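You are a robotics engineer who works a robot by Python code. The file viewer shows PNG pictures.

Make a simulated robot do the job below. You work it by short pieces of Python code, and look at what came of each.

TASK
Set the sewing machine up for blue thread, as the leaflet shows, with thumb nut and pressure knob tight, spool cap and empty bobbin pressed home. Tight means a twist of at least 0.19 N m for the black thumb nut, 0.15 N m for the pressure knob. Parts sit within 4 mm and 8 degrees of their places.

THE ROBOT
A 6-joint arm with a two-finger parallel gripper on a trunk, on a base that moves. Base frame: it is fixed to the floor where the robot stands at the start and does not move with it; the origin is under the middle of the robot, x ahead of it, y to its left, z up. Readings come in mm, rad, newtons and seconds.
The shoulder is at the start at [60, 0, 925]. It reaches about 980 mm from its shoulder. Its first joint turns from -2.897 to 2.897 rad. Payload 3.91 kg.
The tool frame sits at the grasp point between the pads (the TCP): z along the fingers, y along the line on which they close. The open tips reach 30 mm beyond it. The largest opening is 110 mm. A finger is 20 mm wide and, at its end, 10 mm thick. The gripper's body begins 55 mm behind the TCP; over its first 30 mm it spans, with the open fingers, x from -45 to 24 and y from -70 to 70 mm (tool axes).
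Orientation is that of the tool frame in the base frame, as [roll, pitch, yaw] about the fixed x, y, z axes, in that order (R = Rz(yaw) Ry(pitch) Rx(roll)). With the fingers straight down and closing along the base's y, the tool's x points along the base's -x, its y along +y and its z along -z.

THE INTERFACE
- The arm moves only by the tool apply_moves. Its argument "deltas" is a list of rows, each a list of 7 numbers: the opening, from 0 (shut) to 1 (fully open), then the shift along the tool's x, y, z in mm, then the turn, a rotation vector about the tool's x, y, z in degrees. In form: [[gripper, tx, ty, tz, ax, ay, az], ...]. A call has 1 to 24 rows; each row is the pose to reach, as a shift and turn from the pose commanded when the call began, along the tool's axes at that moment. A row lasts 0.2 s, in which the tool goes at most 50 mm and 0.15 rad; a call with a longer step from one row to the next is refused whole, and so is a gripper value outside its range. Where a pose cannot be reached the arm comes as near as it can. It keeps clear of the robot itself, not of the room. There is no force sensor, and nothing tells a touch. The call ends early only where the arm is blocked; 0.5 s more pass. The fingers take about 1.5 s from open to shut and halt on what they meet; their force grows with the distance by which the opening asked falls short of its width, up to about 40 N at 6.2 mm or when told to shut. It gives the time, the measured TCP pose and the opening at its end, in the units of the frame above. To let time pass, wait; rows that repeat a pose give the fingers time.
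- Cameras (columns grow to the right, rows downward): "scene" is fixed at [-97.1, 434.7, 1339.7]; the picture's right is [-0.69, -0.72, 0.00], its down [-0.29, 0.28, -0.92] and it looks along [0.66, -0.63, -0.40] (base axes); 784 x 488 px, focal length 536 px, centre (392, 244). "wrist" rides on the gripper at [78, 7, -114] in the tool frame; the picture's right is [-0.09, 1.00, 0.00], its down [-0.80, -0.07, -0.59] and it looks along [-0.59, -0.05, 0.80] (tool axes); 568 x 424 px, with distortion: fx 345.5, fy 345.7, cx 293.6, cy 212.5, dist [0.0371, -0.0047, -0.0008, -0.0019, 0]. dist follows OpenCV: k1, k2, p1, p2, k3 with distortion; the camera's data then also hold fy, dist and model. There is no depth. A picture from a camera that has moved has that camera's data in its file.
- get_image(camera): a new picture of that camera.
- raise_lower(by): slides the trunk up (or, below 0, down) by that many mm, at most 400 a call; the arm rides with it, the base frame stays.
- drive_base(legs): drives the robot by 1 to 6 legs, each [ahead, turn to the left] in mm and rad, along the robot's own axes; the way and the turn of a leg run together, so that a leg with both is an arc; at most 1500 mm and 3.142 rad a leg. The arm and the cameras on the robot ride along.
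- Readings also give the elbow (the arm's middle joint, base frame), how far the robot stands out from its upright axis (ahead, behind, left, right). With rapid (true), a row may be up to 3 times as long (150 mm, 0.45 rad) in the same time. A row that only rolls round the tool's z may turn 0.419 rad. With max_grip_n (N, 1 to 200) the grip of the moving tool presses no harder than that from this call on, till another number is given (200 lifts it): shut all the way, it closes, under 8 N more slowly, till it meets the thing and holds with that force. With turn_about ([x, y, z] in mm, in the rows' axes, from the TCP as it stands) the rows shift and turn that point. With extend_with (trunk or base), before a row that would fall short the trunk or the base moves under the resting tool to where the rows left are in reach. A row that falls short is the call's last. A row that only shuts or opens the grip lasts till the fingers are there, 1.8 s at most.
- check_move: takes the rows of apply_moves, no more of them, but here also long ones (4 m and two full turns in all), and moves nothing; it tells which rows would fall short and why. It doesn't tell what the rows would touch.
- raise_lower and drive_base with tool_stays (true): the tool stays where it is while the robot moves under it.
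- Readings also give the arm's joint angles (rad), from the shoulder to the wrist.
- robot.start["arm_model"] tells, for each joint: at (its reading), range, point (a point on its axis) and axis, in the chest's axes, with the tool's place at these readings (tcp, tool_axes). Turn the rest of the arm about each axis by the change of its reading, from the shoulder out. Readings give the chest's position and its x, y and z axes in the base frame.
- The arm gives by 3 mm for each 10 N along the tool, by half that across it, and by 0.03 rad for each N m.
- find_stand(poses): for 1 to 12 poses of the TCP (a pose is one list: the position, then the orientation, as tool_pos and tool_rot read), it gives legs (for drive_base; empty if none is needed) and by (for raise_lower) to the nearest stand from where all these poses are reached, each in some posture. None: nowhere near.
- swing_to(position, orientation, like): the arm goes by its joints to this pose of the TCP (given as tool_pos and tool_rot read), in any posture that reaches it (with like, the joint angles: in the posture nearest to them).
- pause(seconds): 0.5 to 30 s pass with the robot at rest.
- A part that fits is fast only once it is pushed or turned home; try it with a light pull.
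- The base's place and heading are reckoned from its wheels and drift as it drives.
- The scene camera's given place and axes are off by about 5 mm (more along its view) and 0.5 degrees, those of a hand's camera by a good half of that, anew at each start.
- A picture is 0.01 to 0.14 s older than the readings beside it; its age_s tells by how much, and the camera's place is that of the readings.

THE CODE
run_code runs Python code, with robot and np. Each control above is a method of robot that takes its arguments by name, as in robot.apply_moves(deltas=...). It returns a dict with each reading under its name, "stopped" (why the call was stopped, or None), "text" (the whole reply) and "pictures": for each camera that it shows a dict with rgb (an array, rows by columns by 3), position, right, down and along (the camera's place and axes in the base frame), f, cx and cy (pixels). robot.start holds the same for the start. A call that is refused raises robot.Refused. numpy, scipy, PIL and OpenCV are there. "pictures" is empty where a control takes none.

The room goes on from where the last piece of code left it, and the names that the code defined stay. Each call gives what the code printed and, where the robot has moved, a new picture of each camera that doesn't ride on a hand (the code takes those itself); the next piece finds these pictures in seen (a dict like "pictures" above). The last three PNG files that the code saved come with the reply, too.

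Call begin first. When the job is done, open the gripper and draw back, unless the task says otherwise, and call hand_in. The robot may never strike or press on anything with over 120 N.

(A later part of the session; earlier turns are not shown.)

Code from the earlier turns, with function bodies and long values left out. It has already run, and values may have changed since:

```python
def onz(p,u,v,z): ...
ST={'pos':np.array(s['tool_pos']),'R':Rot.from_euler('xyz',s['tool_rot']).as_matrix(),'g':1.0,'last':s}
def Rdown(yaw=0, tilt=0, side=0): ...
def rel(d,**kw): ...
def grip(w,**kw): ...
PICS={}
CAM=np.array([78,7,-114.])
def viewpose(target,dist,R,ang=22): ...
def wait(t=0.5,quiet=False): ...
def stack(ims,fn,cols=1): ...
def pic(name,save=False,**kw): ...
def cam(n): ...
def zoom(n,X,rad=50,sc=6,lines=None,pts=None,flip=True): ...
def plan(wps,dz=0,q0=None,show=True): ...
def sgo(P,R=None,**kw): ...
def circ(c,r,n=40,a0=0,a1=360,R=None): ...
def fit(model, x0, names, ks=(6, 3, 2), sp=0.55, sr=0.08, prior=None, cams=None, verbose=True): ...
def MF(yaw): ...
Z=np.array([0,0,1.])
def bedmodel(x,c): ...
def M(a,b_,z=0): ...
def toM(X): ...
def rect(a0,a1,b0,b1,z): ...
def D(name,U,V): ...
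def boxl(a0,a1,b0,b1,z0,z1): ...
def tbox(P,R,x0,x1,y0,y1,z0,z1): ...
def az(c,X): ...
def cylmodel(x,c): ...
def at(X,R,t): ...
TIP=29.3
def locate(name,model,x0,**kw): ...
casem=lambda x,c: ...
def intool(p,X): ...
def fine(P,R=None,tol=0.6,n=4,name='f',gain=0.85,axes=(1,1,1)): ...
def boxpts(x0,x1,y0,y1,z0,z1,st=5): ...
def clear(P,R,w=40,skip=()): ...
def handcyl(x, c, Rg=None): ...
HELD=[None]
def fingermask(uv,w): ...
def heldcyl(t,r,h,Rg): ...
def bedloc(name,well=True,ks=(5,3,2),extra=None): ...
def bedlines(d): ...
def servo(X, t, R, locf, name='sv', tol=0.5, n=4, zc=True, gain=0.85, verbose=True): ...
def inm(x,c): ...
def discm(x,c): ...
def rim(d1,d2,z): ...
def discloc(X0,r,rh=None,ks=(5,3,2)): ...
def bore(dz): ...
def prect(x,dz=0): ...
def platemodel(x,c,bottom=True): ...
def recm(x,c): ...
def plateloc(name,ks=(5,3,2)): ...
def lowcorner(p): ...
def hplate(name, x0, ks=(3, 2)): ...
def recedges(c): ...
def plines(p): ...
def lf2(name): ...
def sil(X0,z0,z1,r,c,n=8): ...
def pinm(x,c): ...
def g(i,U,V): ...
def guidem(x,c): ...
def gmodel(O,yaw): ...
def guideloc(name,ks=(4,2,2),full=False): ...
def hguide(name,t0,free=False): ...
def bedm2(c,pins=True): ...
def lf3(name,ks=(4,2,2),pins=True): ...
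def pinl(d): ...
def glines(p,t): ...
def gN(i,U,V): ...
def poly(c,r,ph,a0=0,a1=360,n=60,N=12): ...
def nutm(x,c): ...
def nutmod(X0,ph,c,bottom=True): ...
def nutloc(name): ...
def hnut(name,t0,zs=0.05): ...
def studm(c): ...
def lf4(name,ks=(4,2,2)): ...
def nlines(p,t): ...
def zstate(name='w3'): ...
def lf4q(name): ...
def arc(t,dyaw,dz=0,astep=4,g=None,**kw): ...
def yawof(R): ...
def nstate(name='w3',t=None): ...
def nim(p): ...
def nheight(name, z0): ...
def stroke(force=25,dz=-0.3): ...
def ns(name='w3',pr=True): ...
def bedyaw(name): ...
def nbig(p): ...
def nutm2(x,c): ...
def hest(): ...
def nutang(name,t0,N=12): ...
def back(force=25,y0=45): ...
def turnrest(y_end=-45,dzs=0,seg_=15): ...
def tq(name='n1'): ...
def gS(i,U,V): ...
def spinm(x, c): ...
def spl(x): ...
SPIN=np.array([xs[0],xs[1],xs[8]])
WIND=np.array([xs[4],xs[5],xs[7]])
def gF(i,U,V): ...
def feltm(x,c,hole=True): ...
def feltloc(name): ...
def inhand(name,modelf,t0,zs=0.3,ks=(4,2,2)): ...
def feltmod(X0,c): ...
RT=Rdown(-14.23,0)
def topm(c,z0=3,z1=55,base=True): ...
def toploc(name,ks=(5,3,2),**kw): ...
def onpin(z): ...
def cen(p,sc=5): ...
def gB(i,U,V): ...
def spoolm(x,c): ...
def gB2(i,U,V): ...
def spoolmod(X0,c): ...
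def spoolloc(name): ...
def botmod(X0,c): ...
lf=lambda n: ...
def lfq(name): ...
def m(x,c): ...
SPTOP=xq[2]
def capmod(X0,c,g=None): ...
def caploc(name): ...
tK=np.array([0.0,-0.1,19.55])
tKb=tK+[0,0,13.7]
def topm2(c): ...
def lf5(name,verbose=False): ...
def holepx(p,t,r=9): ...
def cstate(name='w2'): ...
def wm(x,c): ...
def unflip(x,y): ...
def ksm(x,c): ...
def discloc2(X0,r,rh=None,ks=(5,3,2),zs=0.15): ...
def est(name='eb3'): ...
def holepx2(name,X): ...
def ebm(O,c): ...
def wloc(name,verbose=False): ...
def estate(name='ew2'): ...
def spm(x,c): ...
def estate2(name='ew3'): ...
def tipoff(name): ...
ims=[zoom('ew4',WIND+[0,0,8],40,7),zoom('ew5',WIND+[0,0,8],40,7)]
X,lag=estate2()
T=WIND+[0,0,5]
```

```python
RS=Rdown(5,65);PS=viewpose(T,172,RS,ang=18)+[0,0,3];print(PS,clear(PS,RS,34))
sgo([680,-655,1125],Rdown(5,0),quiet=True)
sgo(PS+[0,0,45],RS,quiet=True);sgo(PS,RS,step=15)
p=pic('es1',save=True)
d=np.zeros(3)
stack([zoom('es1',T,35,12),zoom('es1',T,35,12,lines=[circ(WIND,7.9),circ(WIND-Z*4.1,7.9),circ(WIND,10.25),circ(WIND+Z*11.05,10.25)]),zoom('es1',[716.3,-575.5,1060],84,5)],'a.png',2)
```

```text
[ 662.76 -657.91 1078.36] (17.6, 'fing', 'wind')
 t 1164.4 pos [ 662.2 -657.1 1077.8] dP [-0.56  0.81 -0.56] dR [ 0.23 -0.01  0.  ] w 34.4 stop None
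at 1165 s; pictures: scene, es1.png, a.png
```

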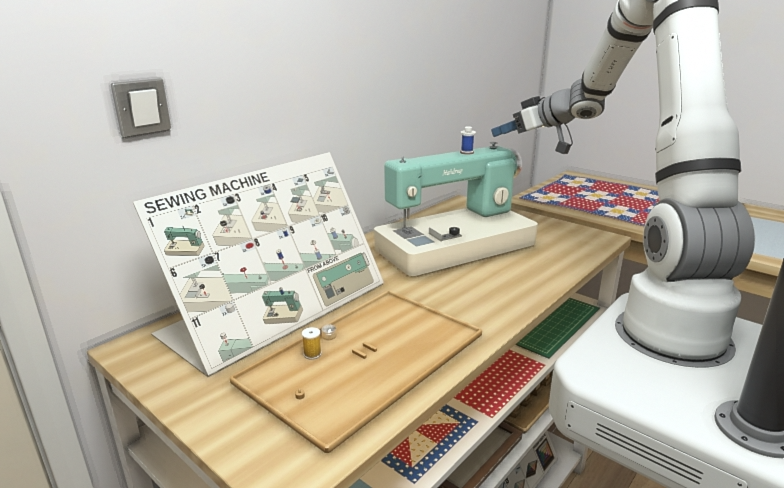

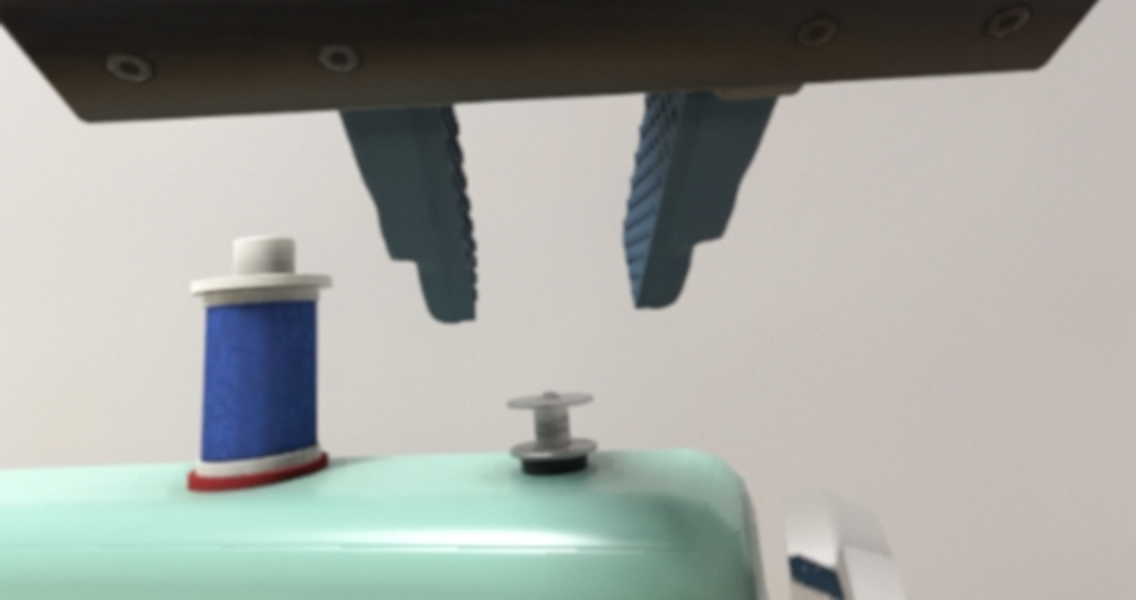

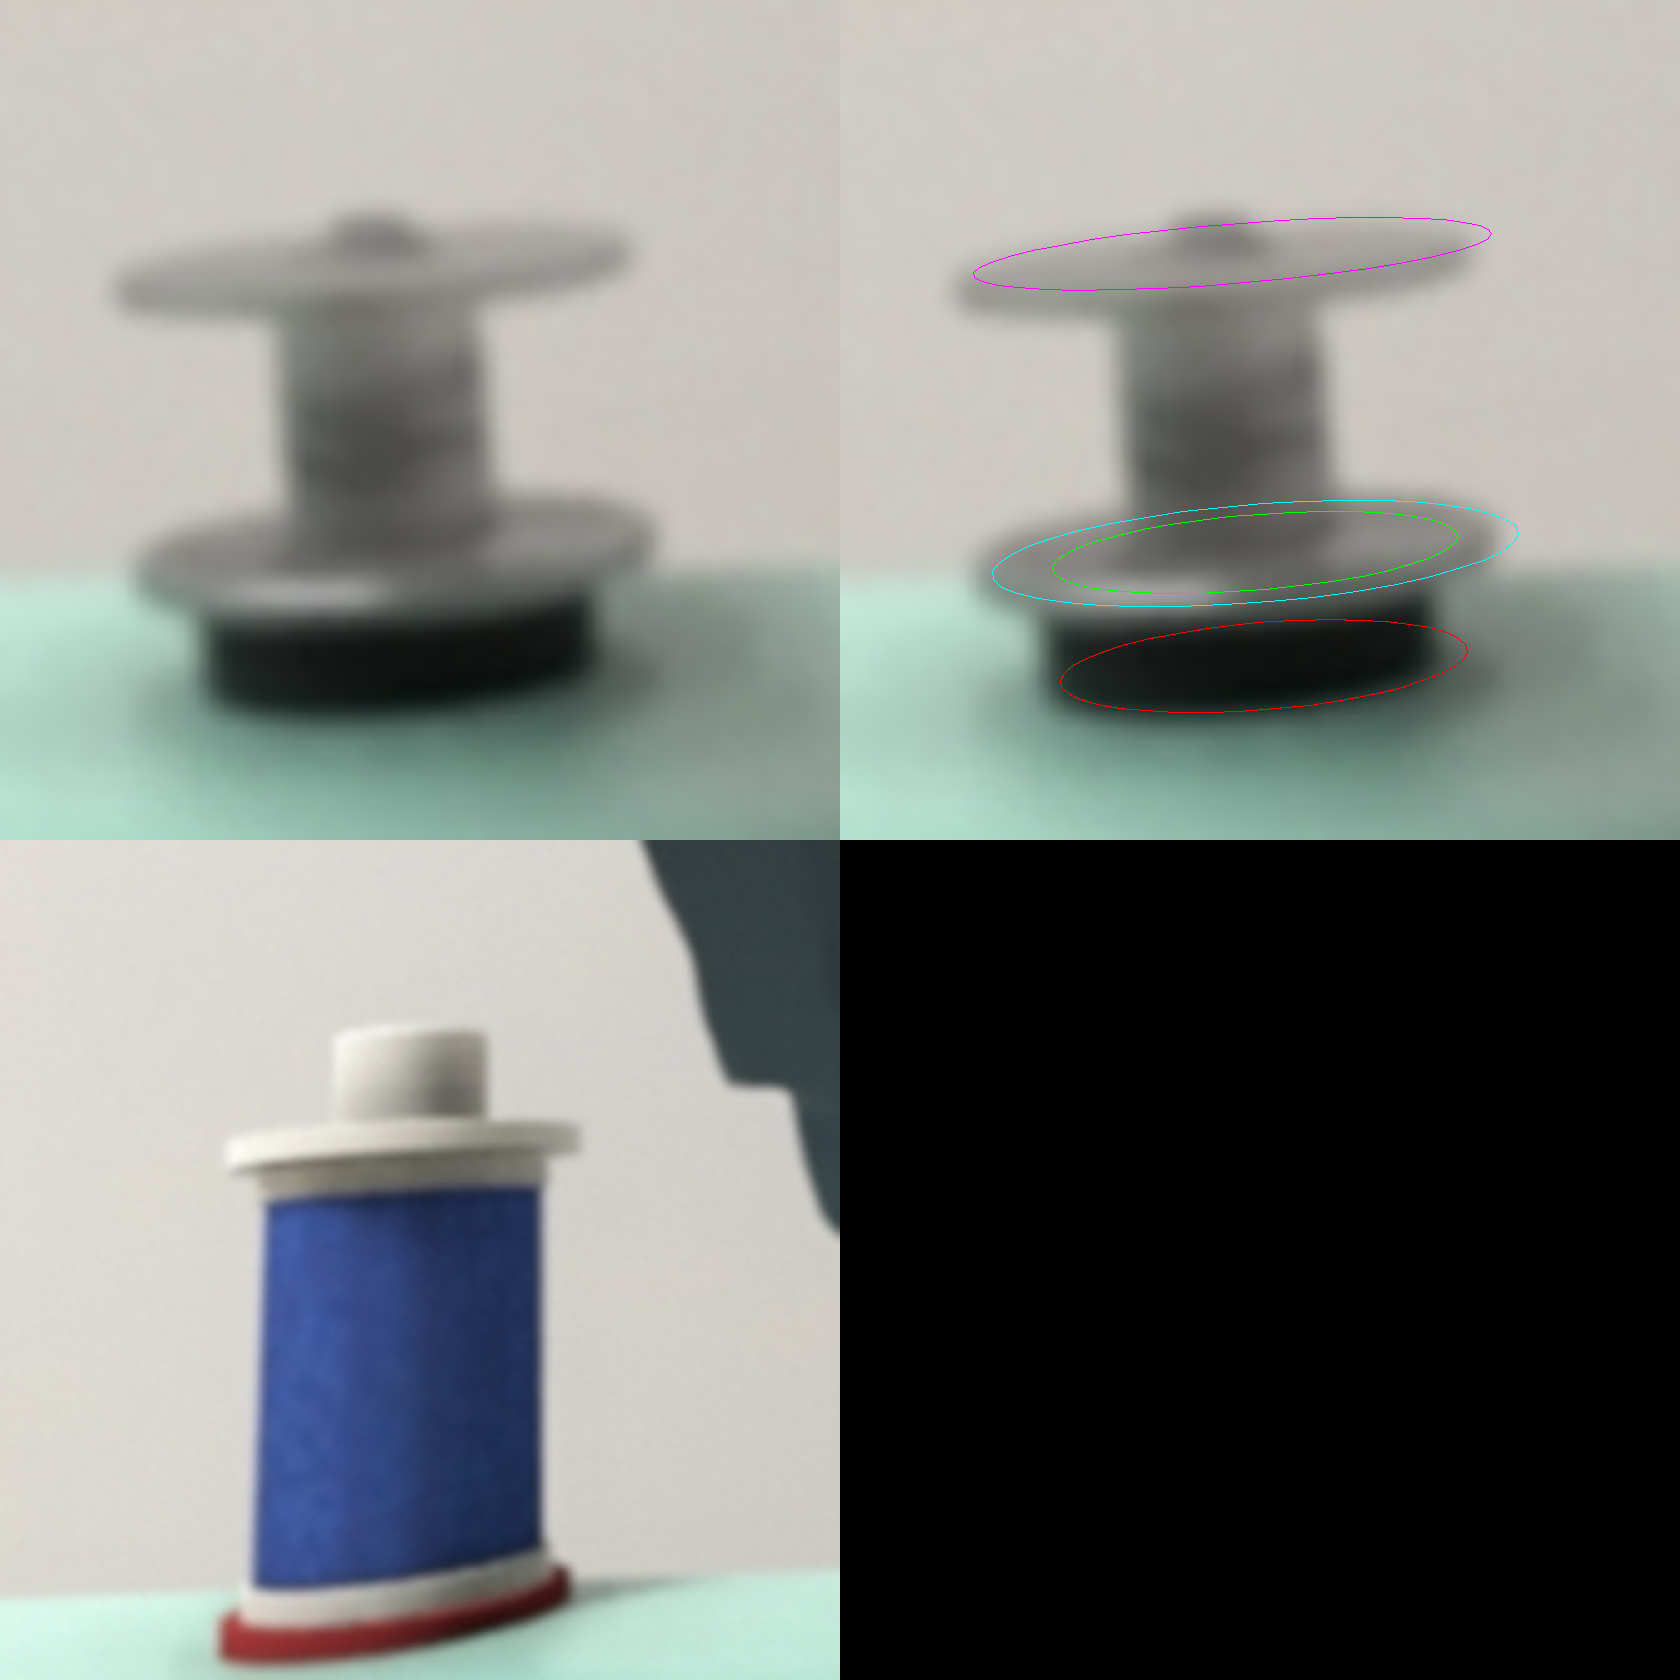

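```python
sgo(PS+[0,0,50],RS,quiet=True);sgo([680,-655,1150],Rdown(5,0),quiet=True)
print(tK,tKb)
sgo([716.3,-575.55,1150],RT,quiet=True)
grip(24,quiet=True)
sgo([716.3,-575.55,SPTOP+tKb[2]+18],RT,step=12,quiet=True)
def cpos(name='w2'):
    p=pic(name);d=lf5(name);X=p['tool'][0]+p['tool'][1]@tKb-d;print('gap %.1f'%(X[2]-SPTOP),'xy',(X-SPIN)[:2],'w',p['w']);return X
X=cpos()
rel(np.r_[(SPIN-X)[:2]*0.7,-9],step=5,quiet=True);X=cpos()
rel(np.r_[(SPIN-X)[:2]*0.6,-(X[2]-SPTOP)+0.5],step=4,quiet=True);X=cpos()
stack([zoom('w2',[716.3,-575.5,1075],70,6)],'a.png')
```

```text
[ 0.   -0.1  19.55] [ 0.   -0.1  33.25]
gap 16.0 xy [-0.2  -1.13] w 24.2
gap 7.5 xy [-0.42 -0.01] w 24.2
gap 0.7 xy [-0.09 -0.09] w 24.2
at 1174 s; pictures: scene, a.png
```

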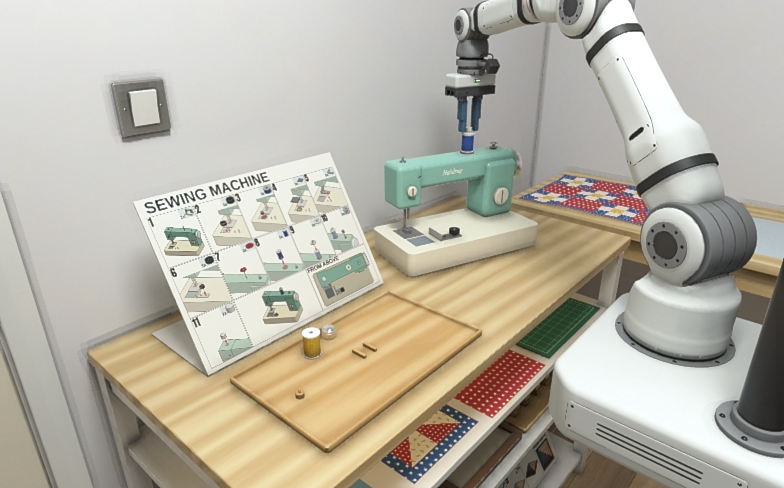

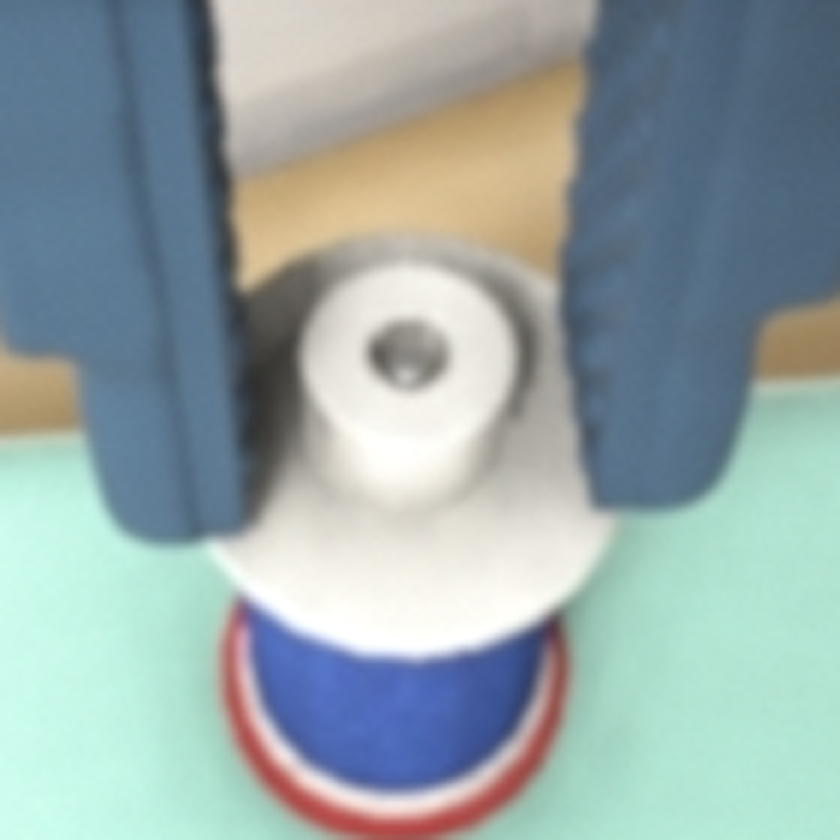

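```python
def pulltest(N,X0,name,rad=45,sc=6,steps=(2,2)):
    grip(0,max_grip_n=N,quiet=True)
    w0=-1
    for i in range(6):
        p=pic(name+'0')
        if abs(p['w']-w0)<0.25:break
        w0=p['w'];wait(0.6,True)
    print('w',p['w'],'z',p['tool'][0][2])
    ims=[zoom(name+'0',X0,rad,sc)]
    for k,s in enumerate(steps):
        rel([0,0,s],quiet=True);p=pic(name+str(k+1));print('w',p['w'],'z',p['tool'][0][2],'lag',ST['pos']-p['tool'][0]);ims.append(zoom(name+str(k+1),X0,rad,sc))
    return ims
ims=pulltest(1.5,[716.3,-575.5,1075],'cp')
stack(ims,'a.png',3)
```

```text
w 15.3 z 1104.248304241906
w 15.3 z 1104.8448947436195 lag [0.18 0.98 2.14]
w 15.3 z 1107.1151894888912 lag [-0.36 -0.26  1.87]
at 1179 s; pictures: scene, a.png
```

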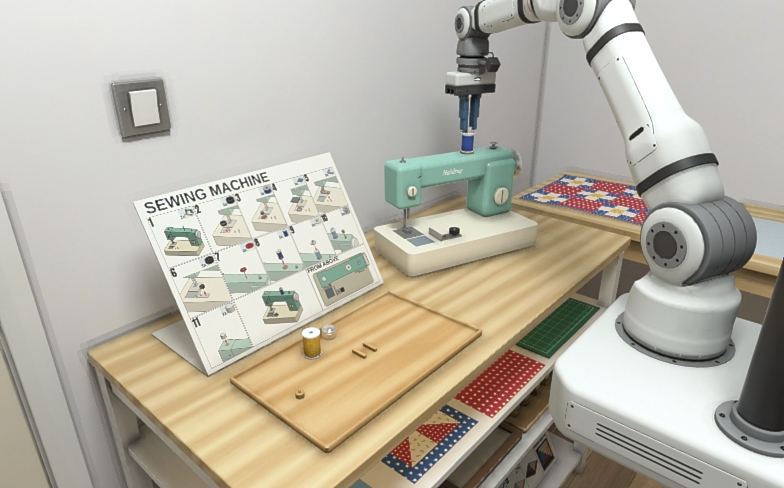

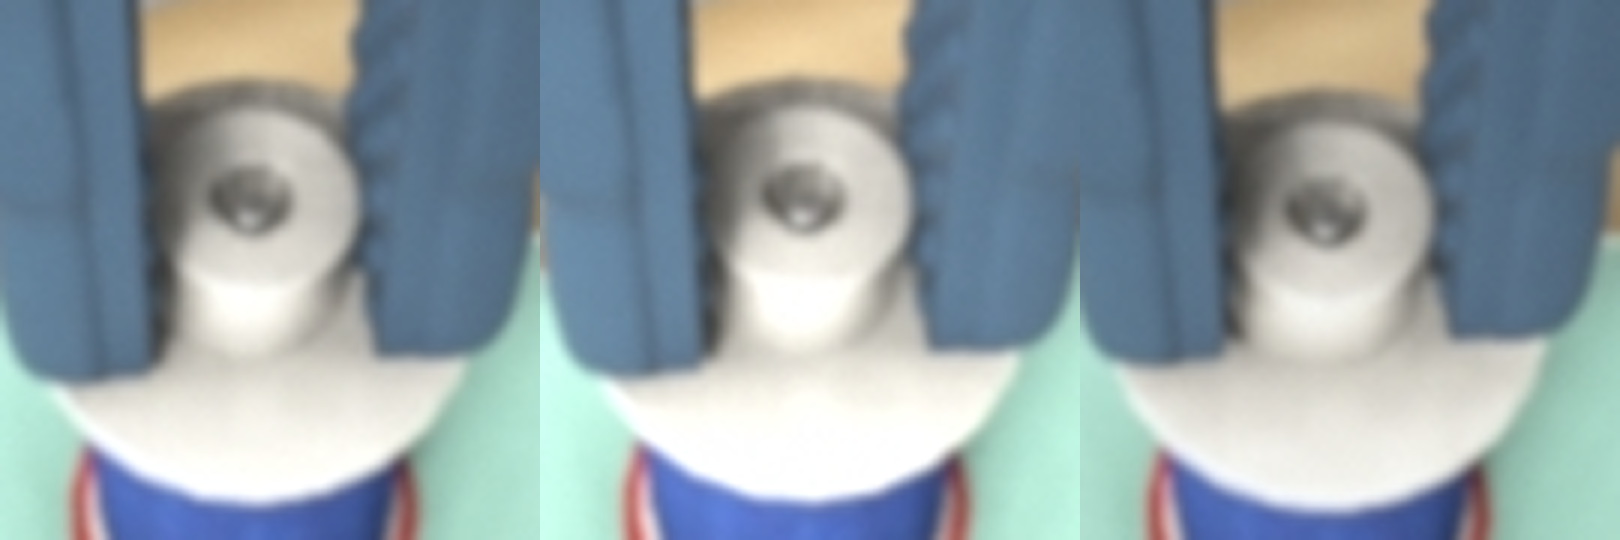

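```python
grip(26,max_grip_n=200,quiet=True)
rel([0,0,40],step=15,quiet=True)
grip(8.5,quiet=True)
BT=WIND+Z*11.05
sgo([696.9,-653.07,1147],RT,step=30,quiet=True)
sgo(BT+Z*(TIP+25),RT,step=20,quiet=True)
tT=np.array([0,-0.17,TIP])
def bpos(name='ep'):
    p=pic(name);Xr=p['tool'][0]+p['tool'][1]@tT
    x_,_,_=fit(lambda x,c:spm(x,c)+[(circ(WIND+x,10.25,14,az(c,WIND)-50,az(c,WIND)+50),{'k':3})],[0.3,0.2,0],[name],sp=0,ks=(5,3,2),prior=[1.5,1.5,0.15],verbose=False)
    X=Xr-x_;lag=ST['pos']+RT@tT-X
    print('gap %.1f'%(X[2]-BT[2]),'xy',(X-BT)[:2],'d',x_,'lag',lag,'w',p['w']);return X,lag
X,lag=bpos()
rel(np.r_[(BT-X)[:2]*0.6,-19],step=8,quiet=True);X,lag=bpos()
stack([zoom('ep',BT,60,7)],'a.png')
```

```text
gap 25.2 xy [ 0.7  -0.48] d [1.26 0.15 0.18] lag [-0.74  0.32 -0.19] w 8.6
gap 5.8 xy [0.12 0.48] d [ 0.05 -0.35  0.32] lag [-0.58 -0.35  0.22] w 8.6
at 1185 s; pictures: scene, a.png
```

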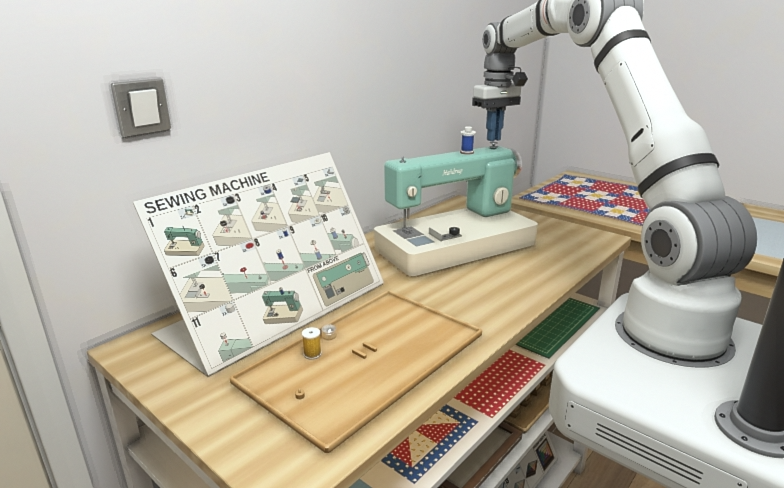

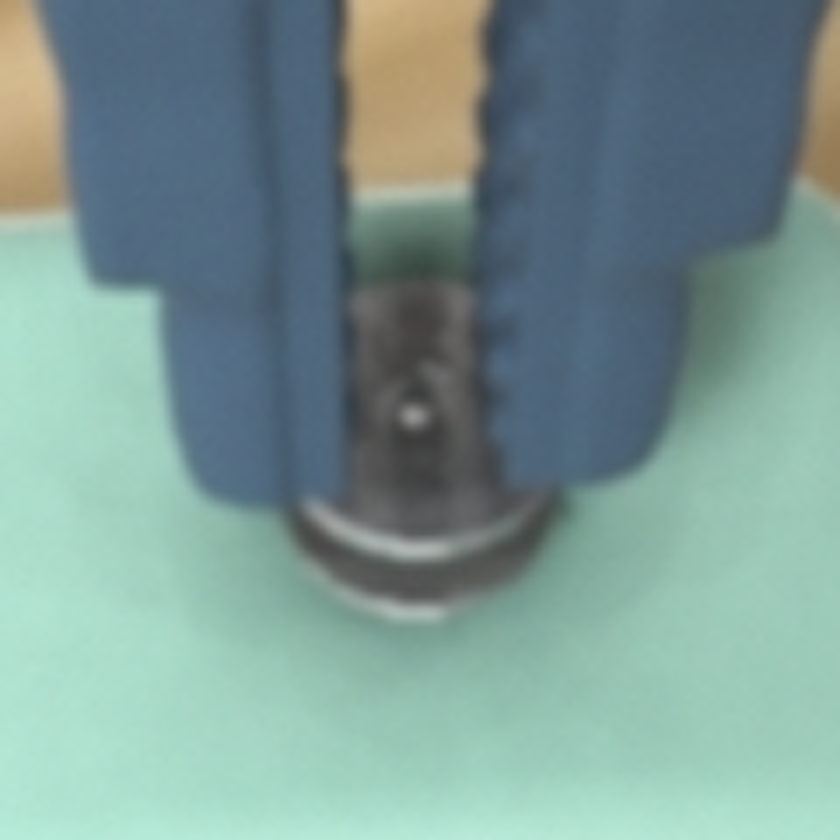

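```python
rel([0.2,0,-4.5],step=3,quiet=True);X,lag=bpos()
ims=[]
for i in range(6):
    rel([0,0,-2],quiet=True);X,lag=bpos();ims.append(zoom('ep',BT,35,6))
    if lag[2]<-8.5:break
wait(1.0,True)
stack(ims,'a.png',3)
```

```text
gap 1.7 xy [-0.98  0.21] d [ 0.63 -0.15  0.07] lag [ 0.72 -0.09 -0.17] w 8.6
gap 0.1 xy [-1.05 -0.18] d [ 0.41 -0.28  0.04] lag [ 0.79  0.3  -0.64] w 8.5
gap 0.0 xy [-1.07 -0.1 ] d [0.82 0.73 0.05] lag [ 0.81  0.22 -2.52] w 8.6
gap -0.0 xy [-1.04 -0.06] d [0.86 0.78 0.05] lag [ 0.78  0.19 -4.49] w 8.5
gap 0.0 xy [-1.25 -0.13] d [0.6  0.01 0.02] lag [ 0.98  0.26 -6.54] w 8.5
gap 0.4 xy [-1.4  -0.28] d [-0.04  0.34 -0.02] lag [ 1.14  0.41 -8.89] w 8.5
at 1192 s; pictures: scene, a.png
```

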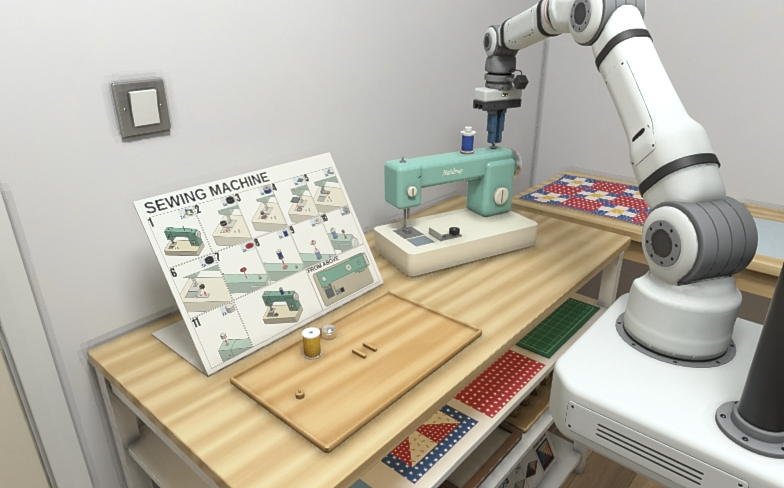

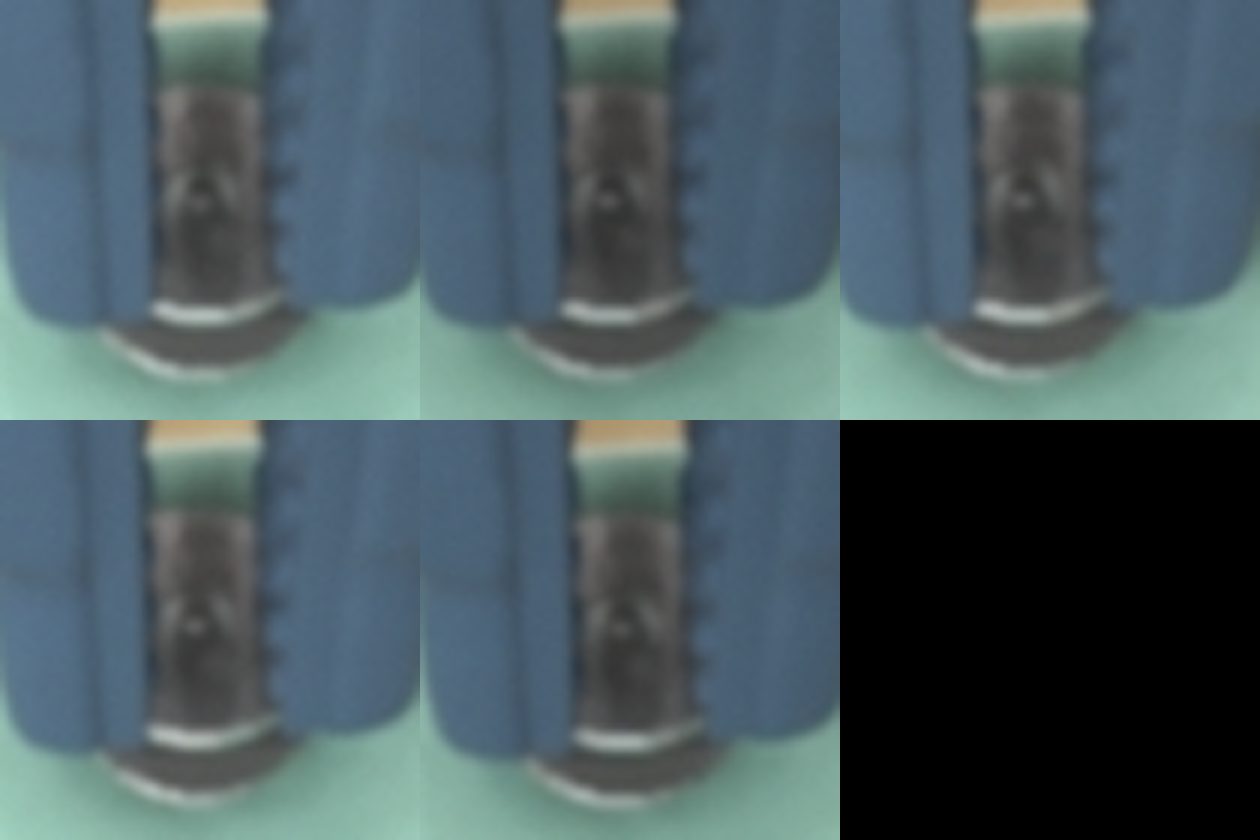

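```python
rel([0,0,15],step=5,quiet=True)
grip(26,quiet=True);X,lag=bpos()
rel(np.r_[(BT-X)[:2]*0.5,-(X[2]-BT[2])-5],step=4,quiet=True);X,lag=bpos()
rel(np.r_[(BT-X)[:2]*0.6,-(X[2]-BT[2])-9],step=4,quiet=True);X,lag=bpos()
im0=zoom('ep',BT,40,6)
ims=pulltest(1.0,BT,'bp',rad=40)
stack([im0]+ims,'a.png',2)
```

```text
gap 6.0 xy [-1.42  0.35] d [ 0.63 -0.32  0.07] lag [ 1.16 -0.23  0.51] w 25.9
gap -4.7 xy [ 0.   -0.45] d [ 0.73 -0.18  0.07] lag [0.45 0.39 0.25] w 25.9
gap -9.2 xy [-0.99  0.27] d [ 1.19 -0.45  0.15] lag [ 1.44 -0.05  0.49] w 25.9
w 19.6 z 1058.055581926824
w 19.4 z 1059.8487276865317 lag [-0.43 -0.22  0.64]
w 19.4 z 1061.9824926841525 lag [0.04 0.44 0.51]
at 1202 s; pictures: scene, a.png
```

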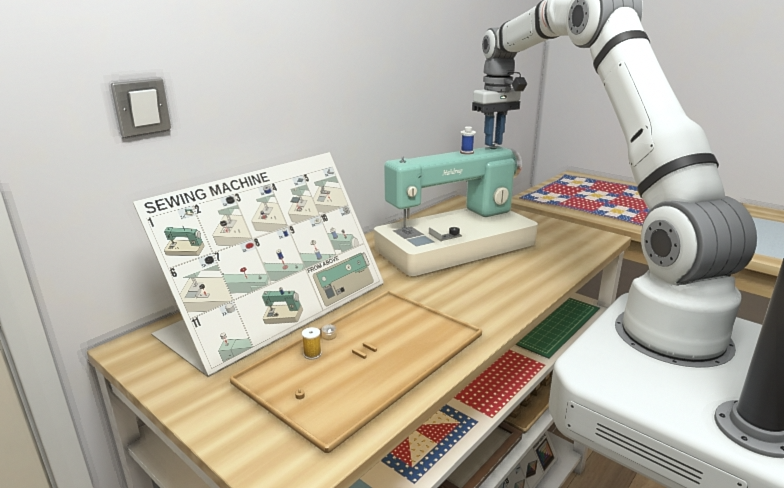

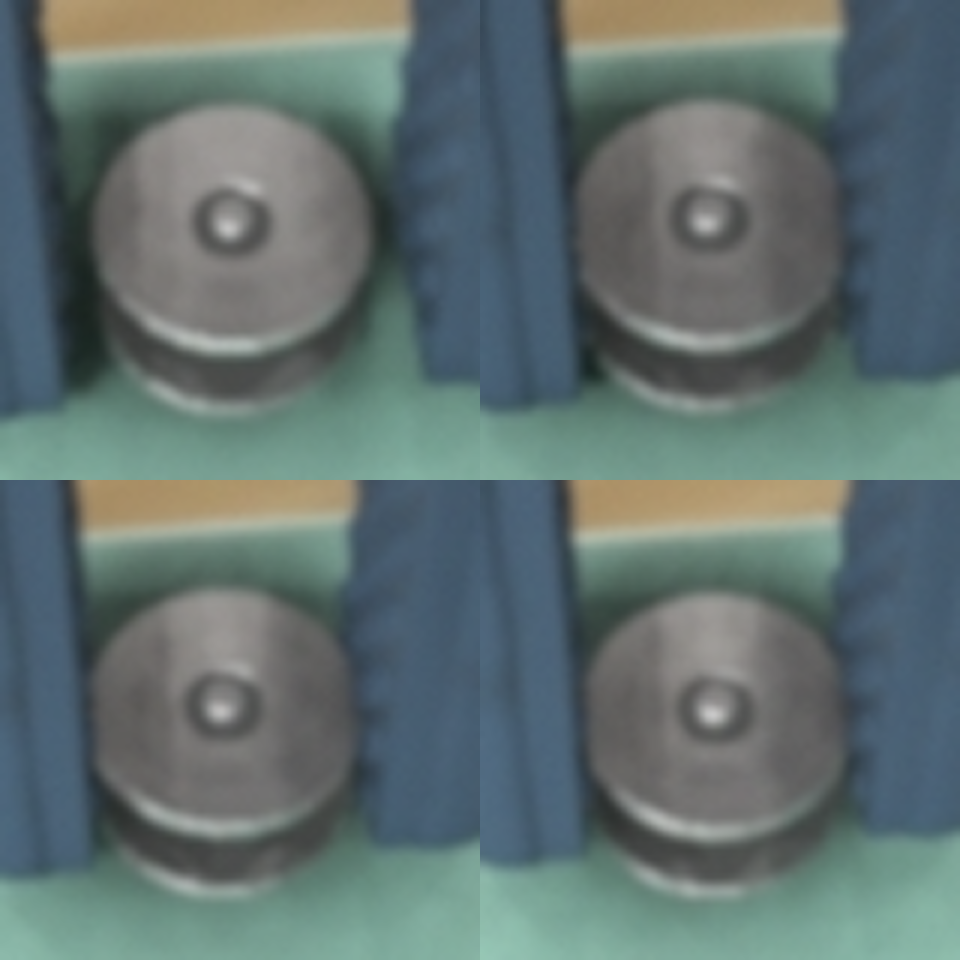

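```python
grip(26,max_grip_n=200,quiet=True)
rel([0,0,-4],step=4,quiet=True);X,lag=bpos()
im0=zoom('ep',BT,40,6)
ims=pulltest(3.0,BT,'bq',rad=40)
stack([im0]+ims,'a.png',2)
```

```text
gap -10.0 xy [-0.33  0.97] d [ 1.86 -0.4   0.17] lag [ 0.77 -0.75  1.25] w 25.7
w 19.5 z 1057.7838980714057
w 19.6 z 1059.1624109565537 lag [ 0.24 -0.23  1.33]
w 19.5 z 1061.8470373618015 lag [-0.2   0.09  0.64]
at 1210 s; pictures: scene, a.png
```

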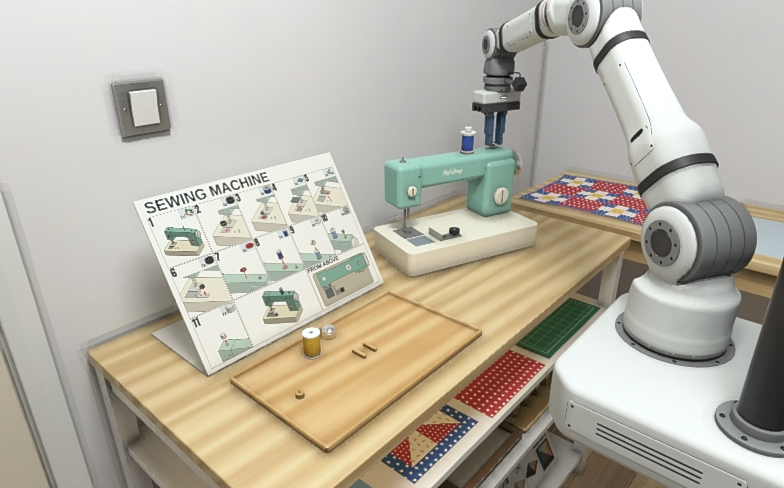

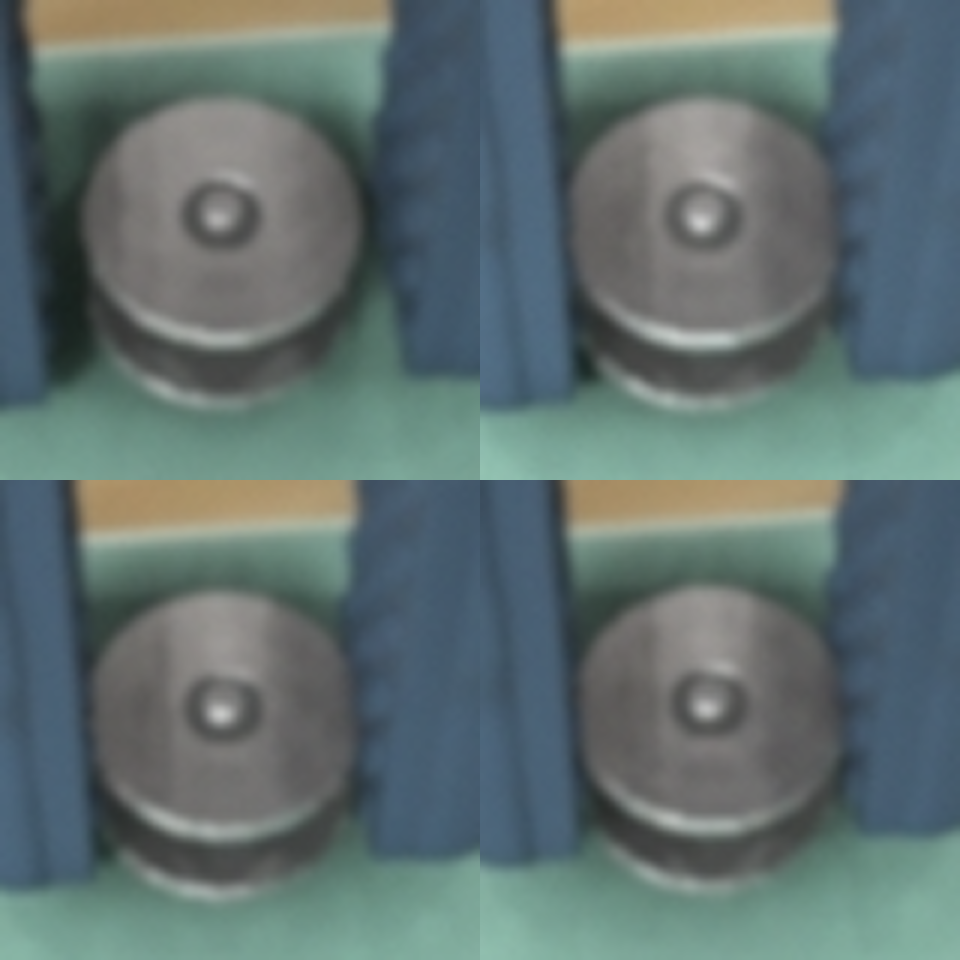

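```python
grip(34,max_grip_n=200,quiet=True)
rel([0,0,30],step=12,quiet=True);pic('bq_end')
sgo([690,-650,1165],RT,step=30,quiet=True)
sgo([600,-480,1180],RT,quiet=True);sgo([470,-120,1020],Rdown(0,0),quiet=True)
grip(50,quiet=True)
KN=np.array([574.5,-41.2,826.0])
sgo([560,-45,960],Rdown(0,0),quiet=True)
sgo([565,-41.2,905],Rdown(0,0),step=20)
p=pic('kn1',save=True);print(p['q'])
stack([zoom('kn1',KN,60,8)],'a.png')
```

```text
t 1220.8 pos [566.4 -40.2 903.6] dP [ 1.4  1.  -1.4] dR [-0.15  0.23  0.03] w 50.3 stop None
[-0.522, 0.616, 0.0, 1.745, 0.0, 0.782, 0.625]
at 1221 s; pictures: scene, kn1.png, a.png
```

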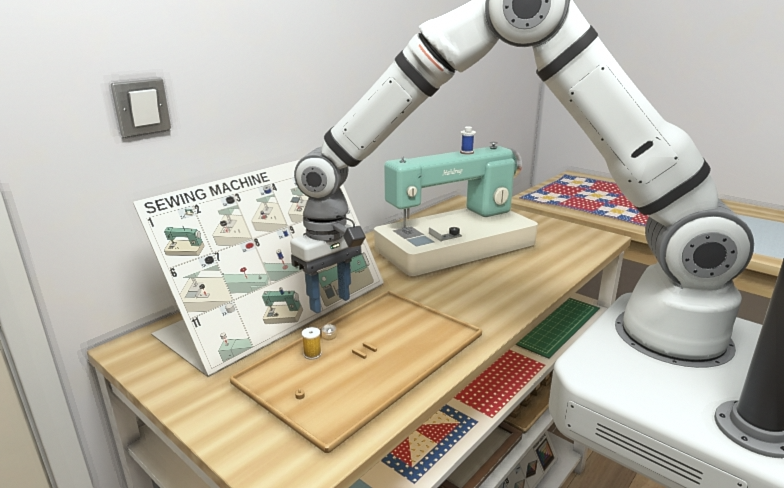

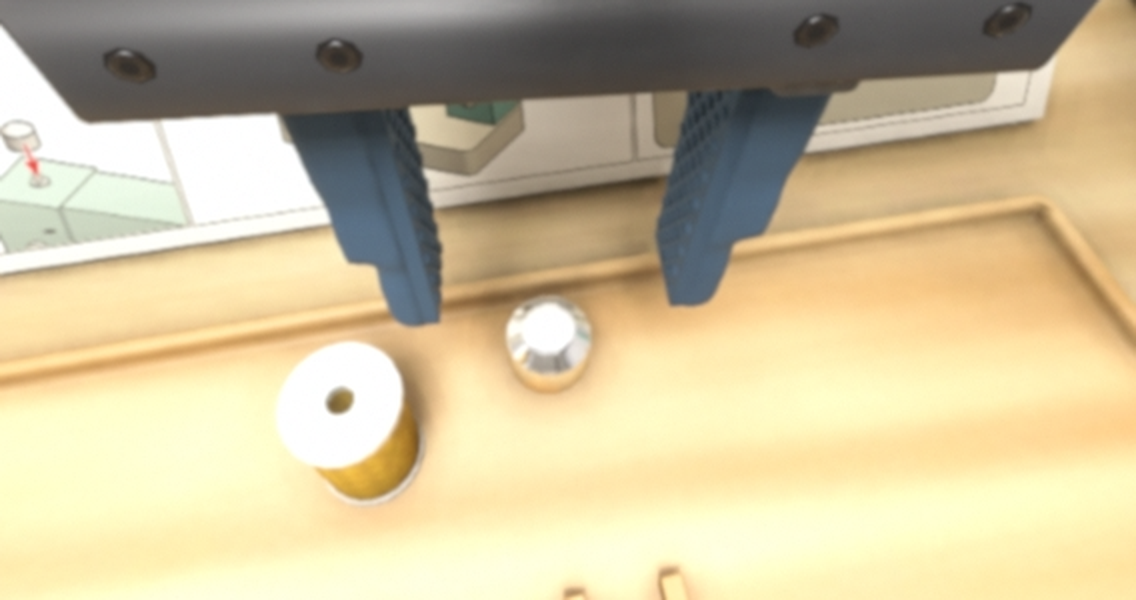

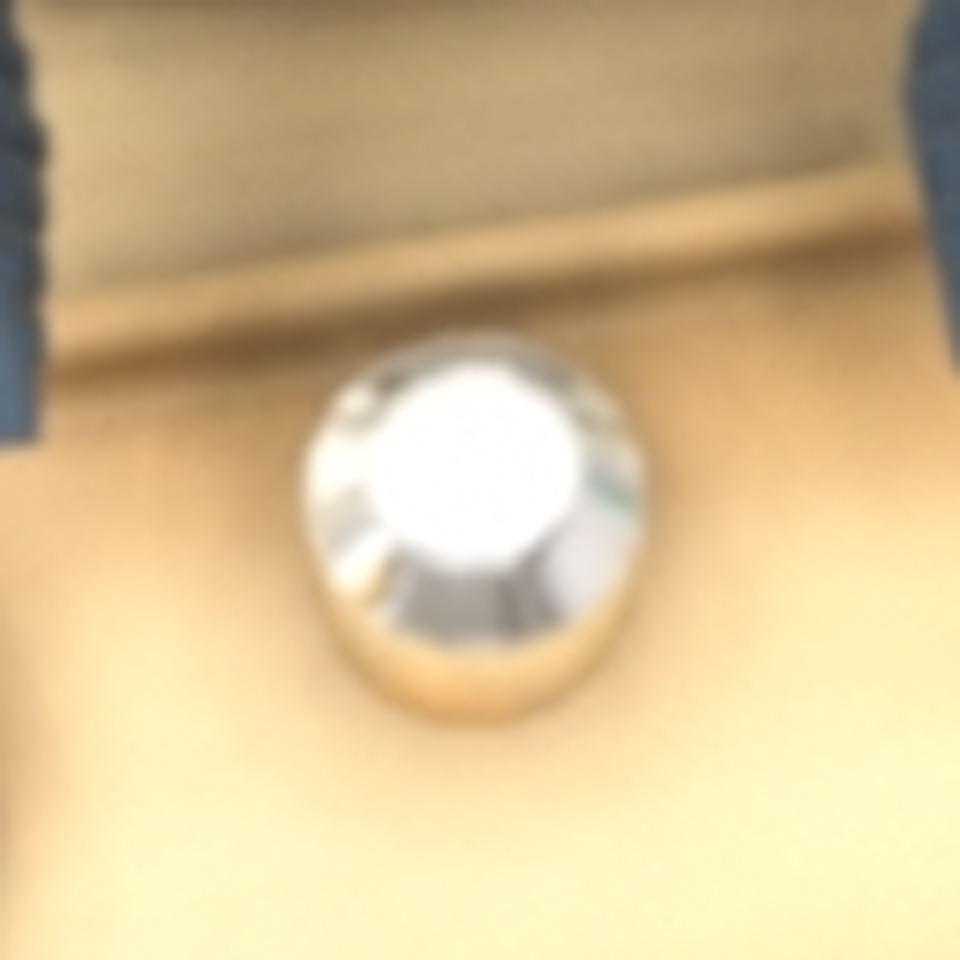

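```python
for nm,yw,tl in [('kn2',-55,0),('kn3',-10,35),('kn4',45,0)]:
    R_=Rdown(yw,tl)
    P=viewpose(KN-Z*8,195,R_,ang=22 if tl==0 else 19)
    ok,Q=plan([(P,R_)],show=False);print(P,ok,np.array(Q)[-1],np.abs(np.array(Q)[:,5]).min(), 'tip z',min((P+R_@[x_,0,TIP])[2] for x_ in(-10,10)))
    sgo(P,R_,quiet=True);pic(nm)
stack([zoom(n,KN-Z*8,40,7) for n in ['kn1','kn2','kn3','kn4']],'a.png',2)
```

```text
[576.4  -45.92 884.8 ] True [-0.5   0.66  0.    1.73  0.    0.75  1.56  0.  ] 0.7498460106987672 tip z 855.5008516405236
[546.26 -37.39 883.97] True [-0.73  0.58  0.    2.06 -1.3   0.53  2.18  0.  ] 0.5189607152646525 tip z 854.2368339222909
[578.81 -38.51 884.8 ] True [-0.51  0.67  0.    1.71  0.    0.76 -0.17  0.  ] 0.3830958069619437 tip z 855.5008516405236
at 1229 s; pictures: scene, a.png
```

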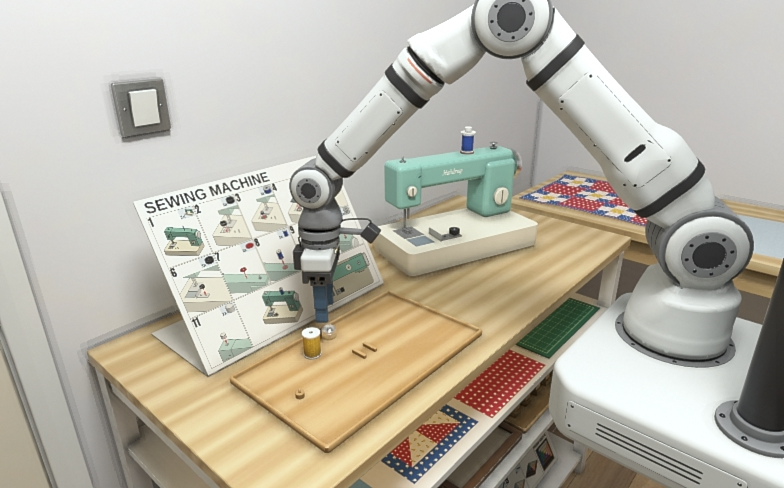

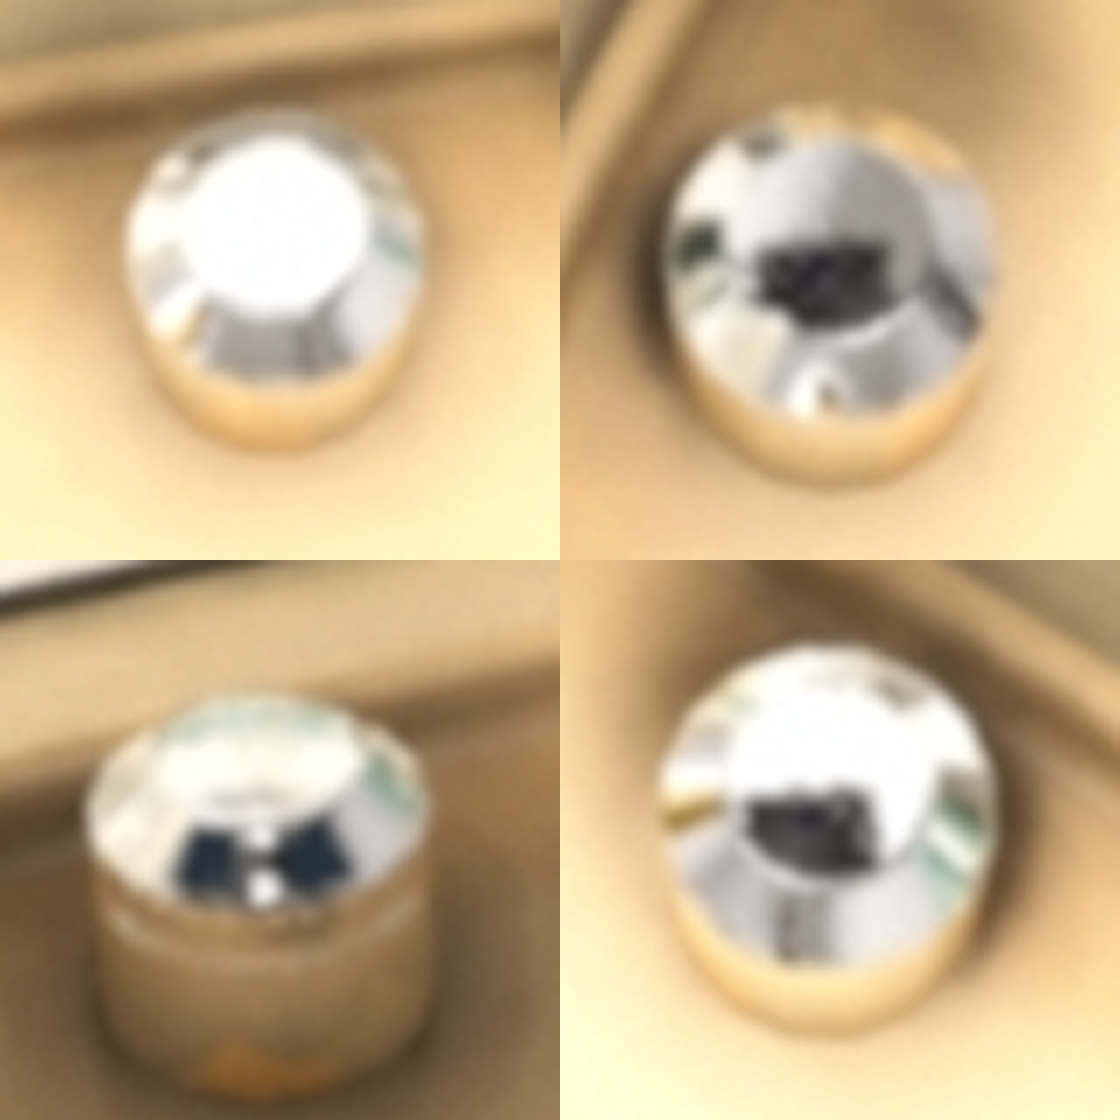

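```python
sgo([570,-41,915],Rdown(5,0),quiet=True)
BL=(-0.6,0,1)
def knm(x,c):
    a=az(c,KN)
    return [(circ([x[0],x[1],x[3]],x[2],40,a-125,a+125),{'chw':BL}),(circ([x[0],x[1],x[4]],x[2],16,a-45,a+45),{'k':3})]
names=['kn1','kn2','kn3','kn4']
xn,cs,dv=fit(knm,[574.5,-41.2,13,822,805.8],names,ks=(5,3,2),prior=[3,3,2,3,0.3])
print(dv[:,:3])
ims=[]
for n,c in zip(names,cs):
    c=dict(c);c['rgb']=PICS[n]['rgb']
    ims.append(zoom(c,KN-Z*8,38,9,lines=[L for L,o in knm(xn,c)]+[circ([xn[0],xn[1],xn[3]+4],7.8)]))
stack(ims,'a.png',2)
c=cam('kn1')
pts=[onz(c,*unflip(*xy),813.5) for xy in [(100,352),(550,276),(900,222)]]
for q in pts:print(q)
print(onz(c,*unflip(340,401),849))
```

```text
fit [574.5  -40.77  12.52 821.96 805.76] sd [0.38 0.37 0.05 0.31 0.29] n 206 med 0.24 rms 0.36
[[-0.09  0.51 -0.28]
 [ 0.13 -0.01  0.08]
 [-0.11 -0.38  1.22]
 [ 0.07 -0.06 -0.2 ]]
[584.44  95.95 813.5 ]
[599.12 -44.17 813.5 ]
[ 611.22 -169.08  813.5 ]
[549.99  12.49 849.  ]
at 1231 s; pictures: scene, a.png
```

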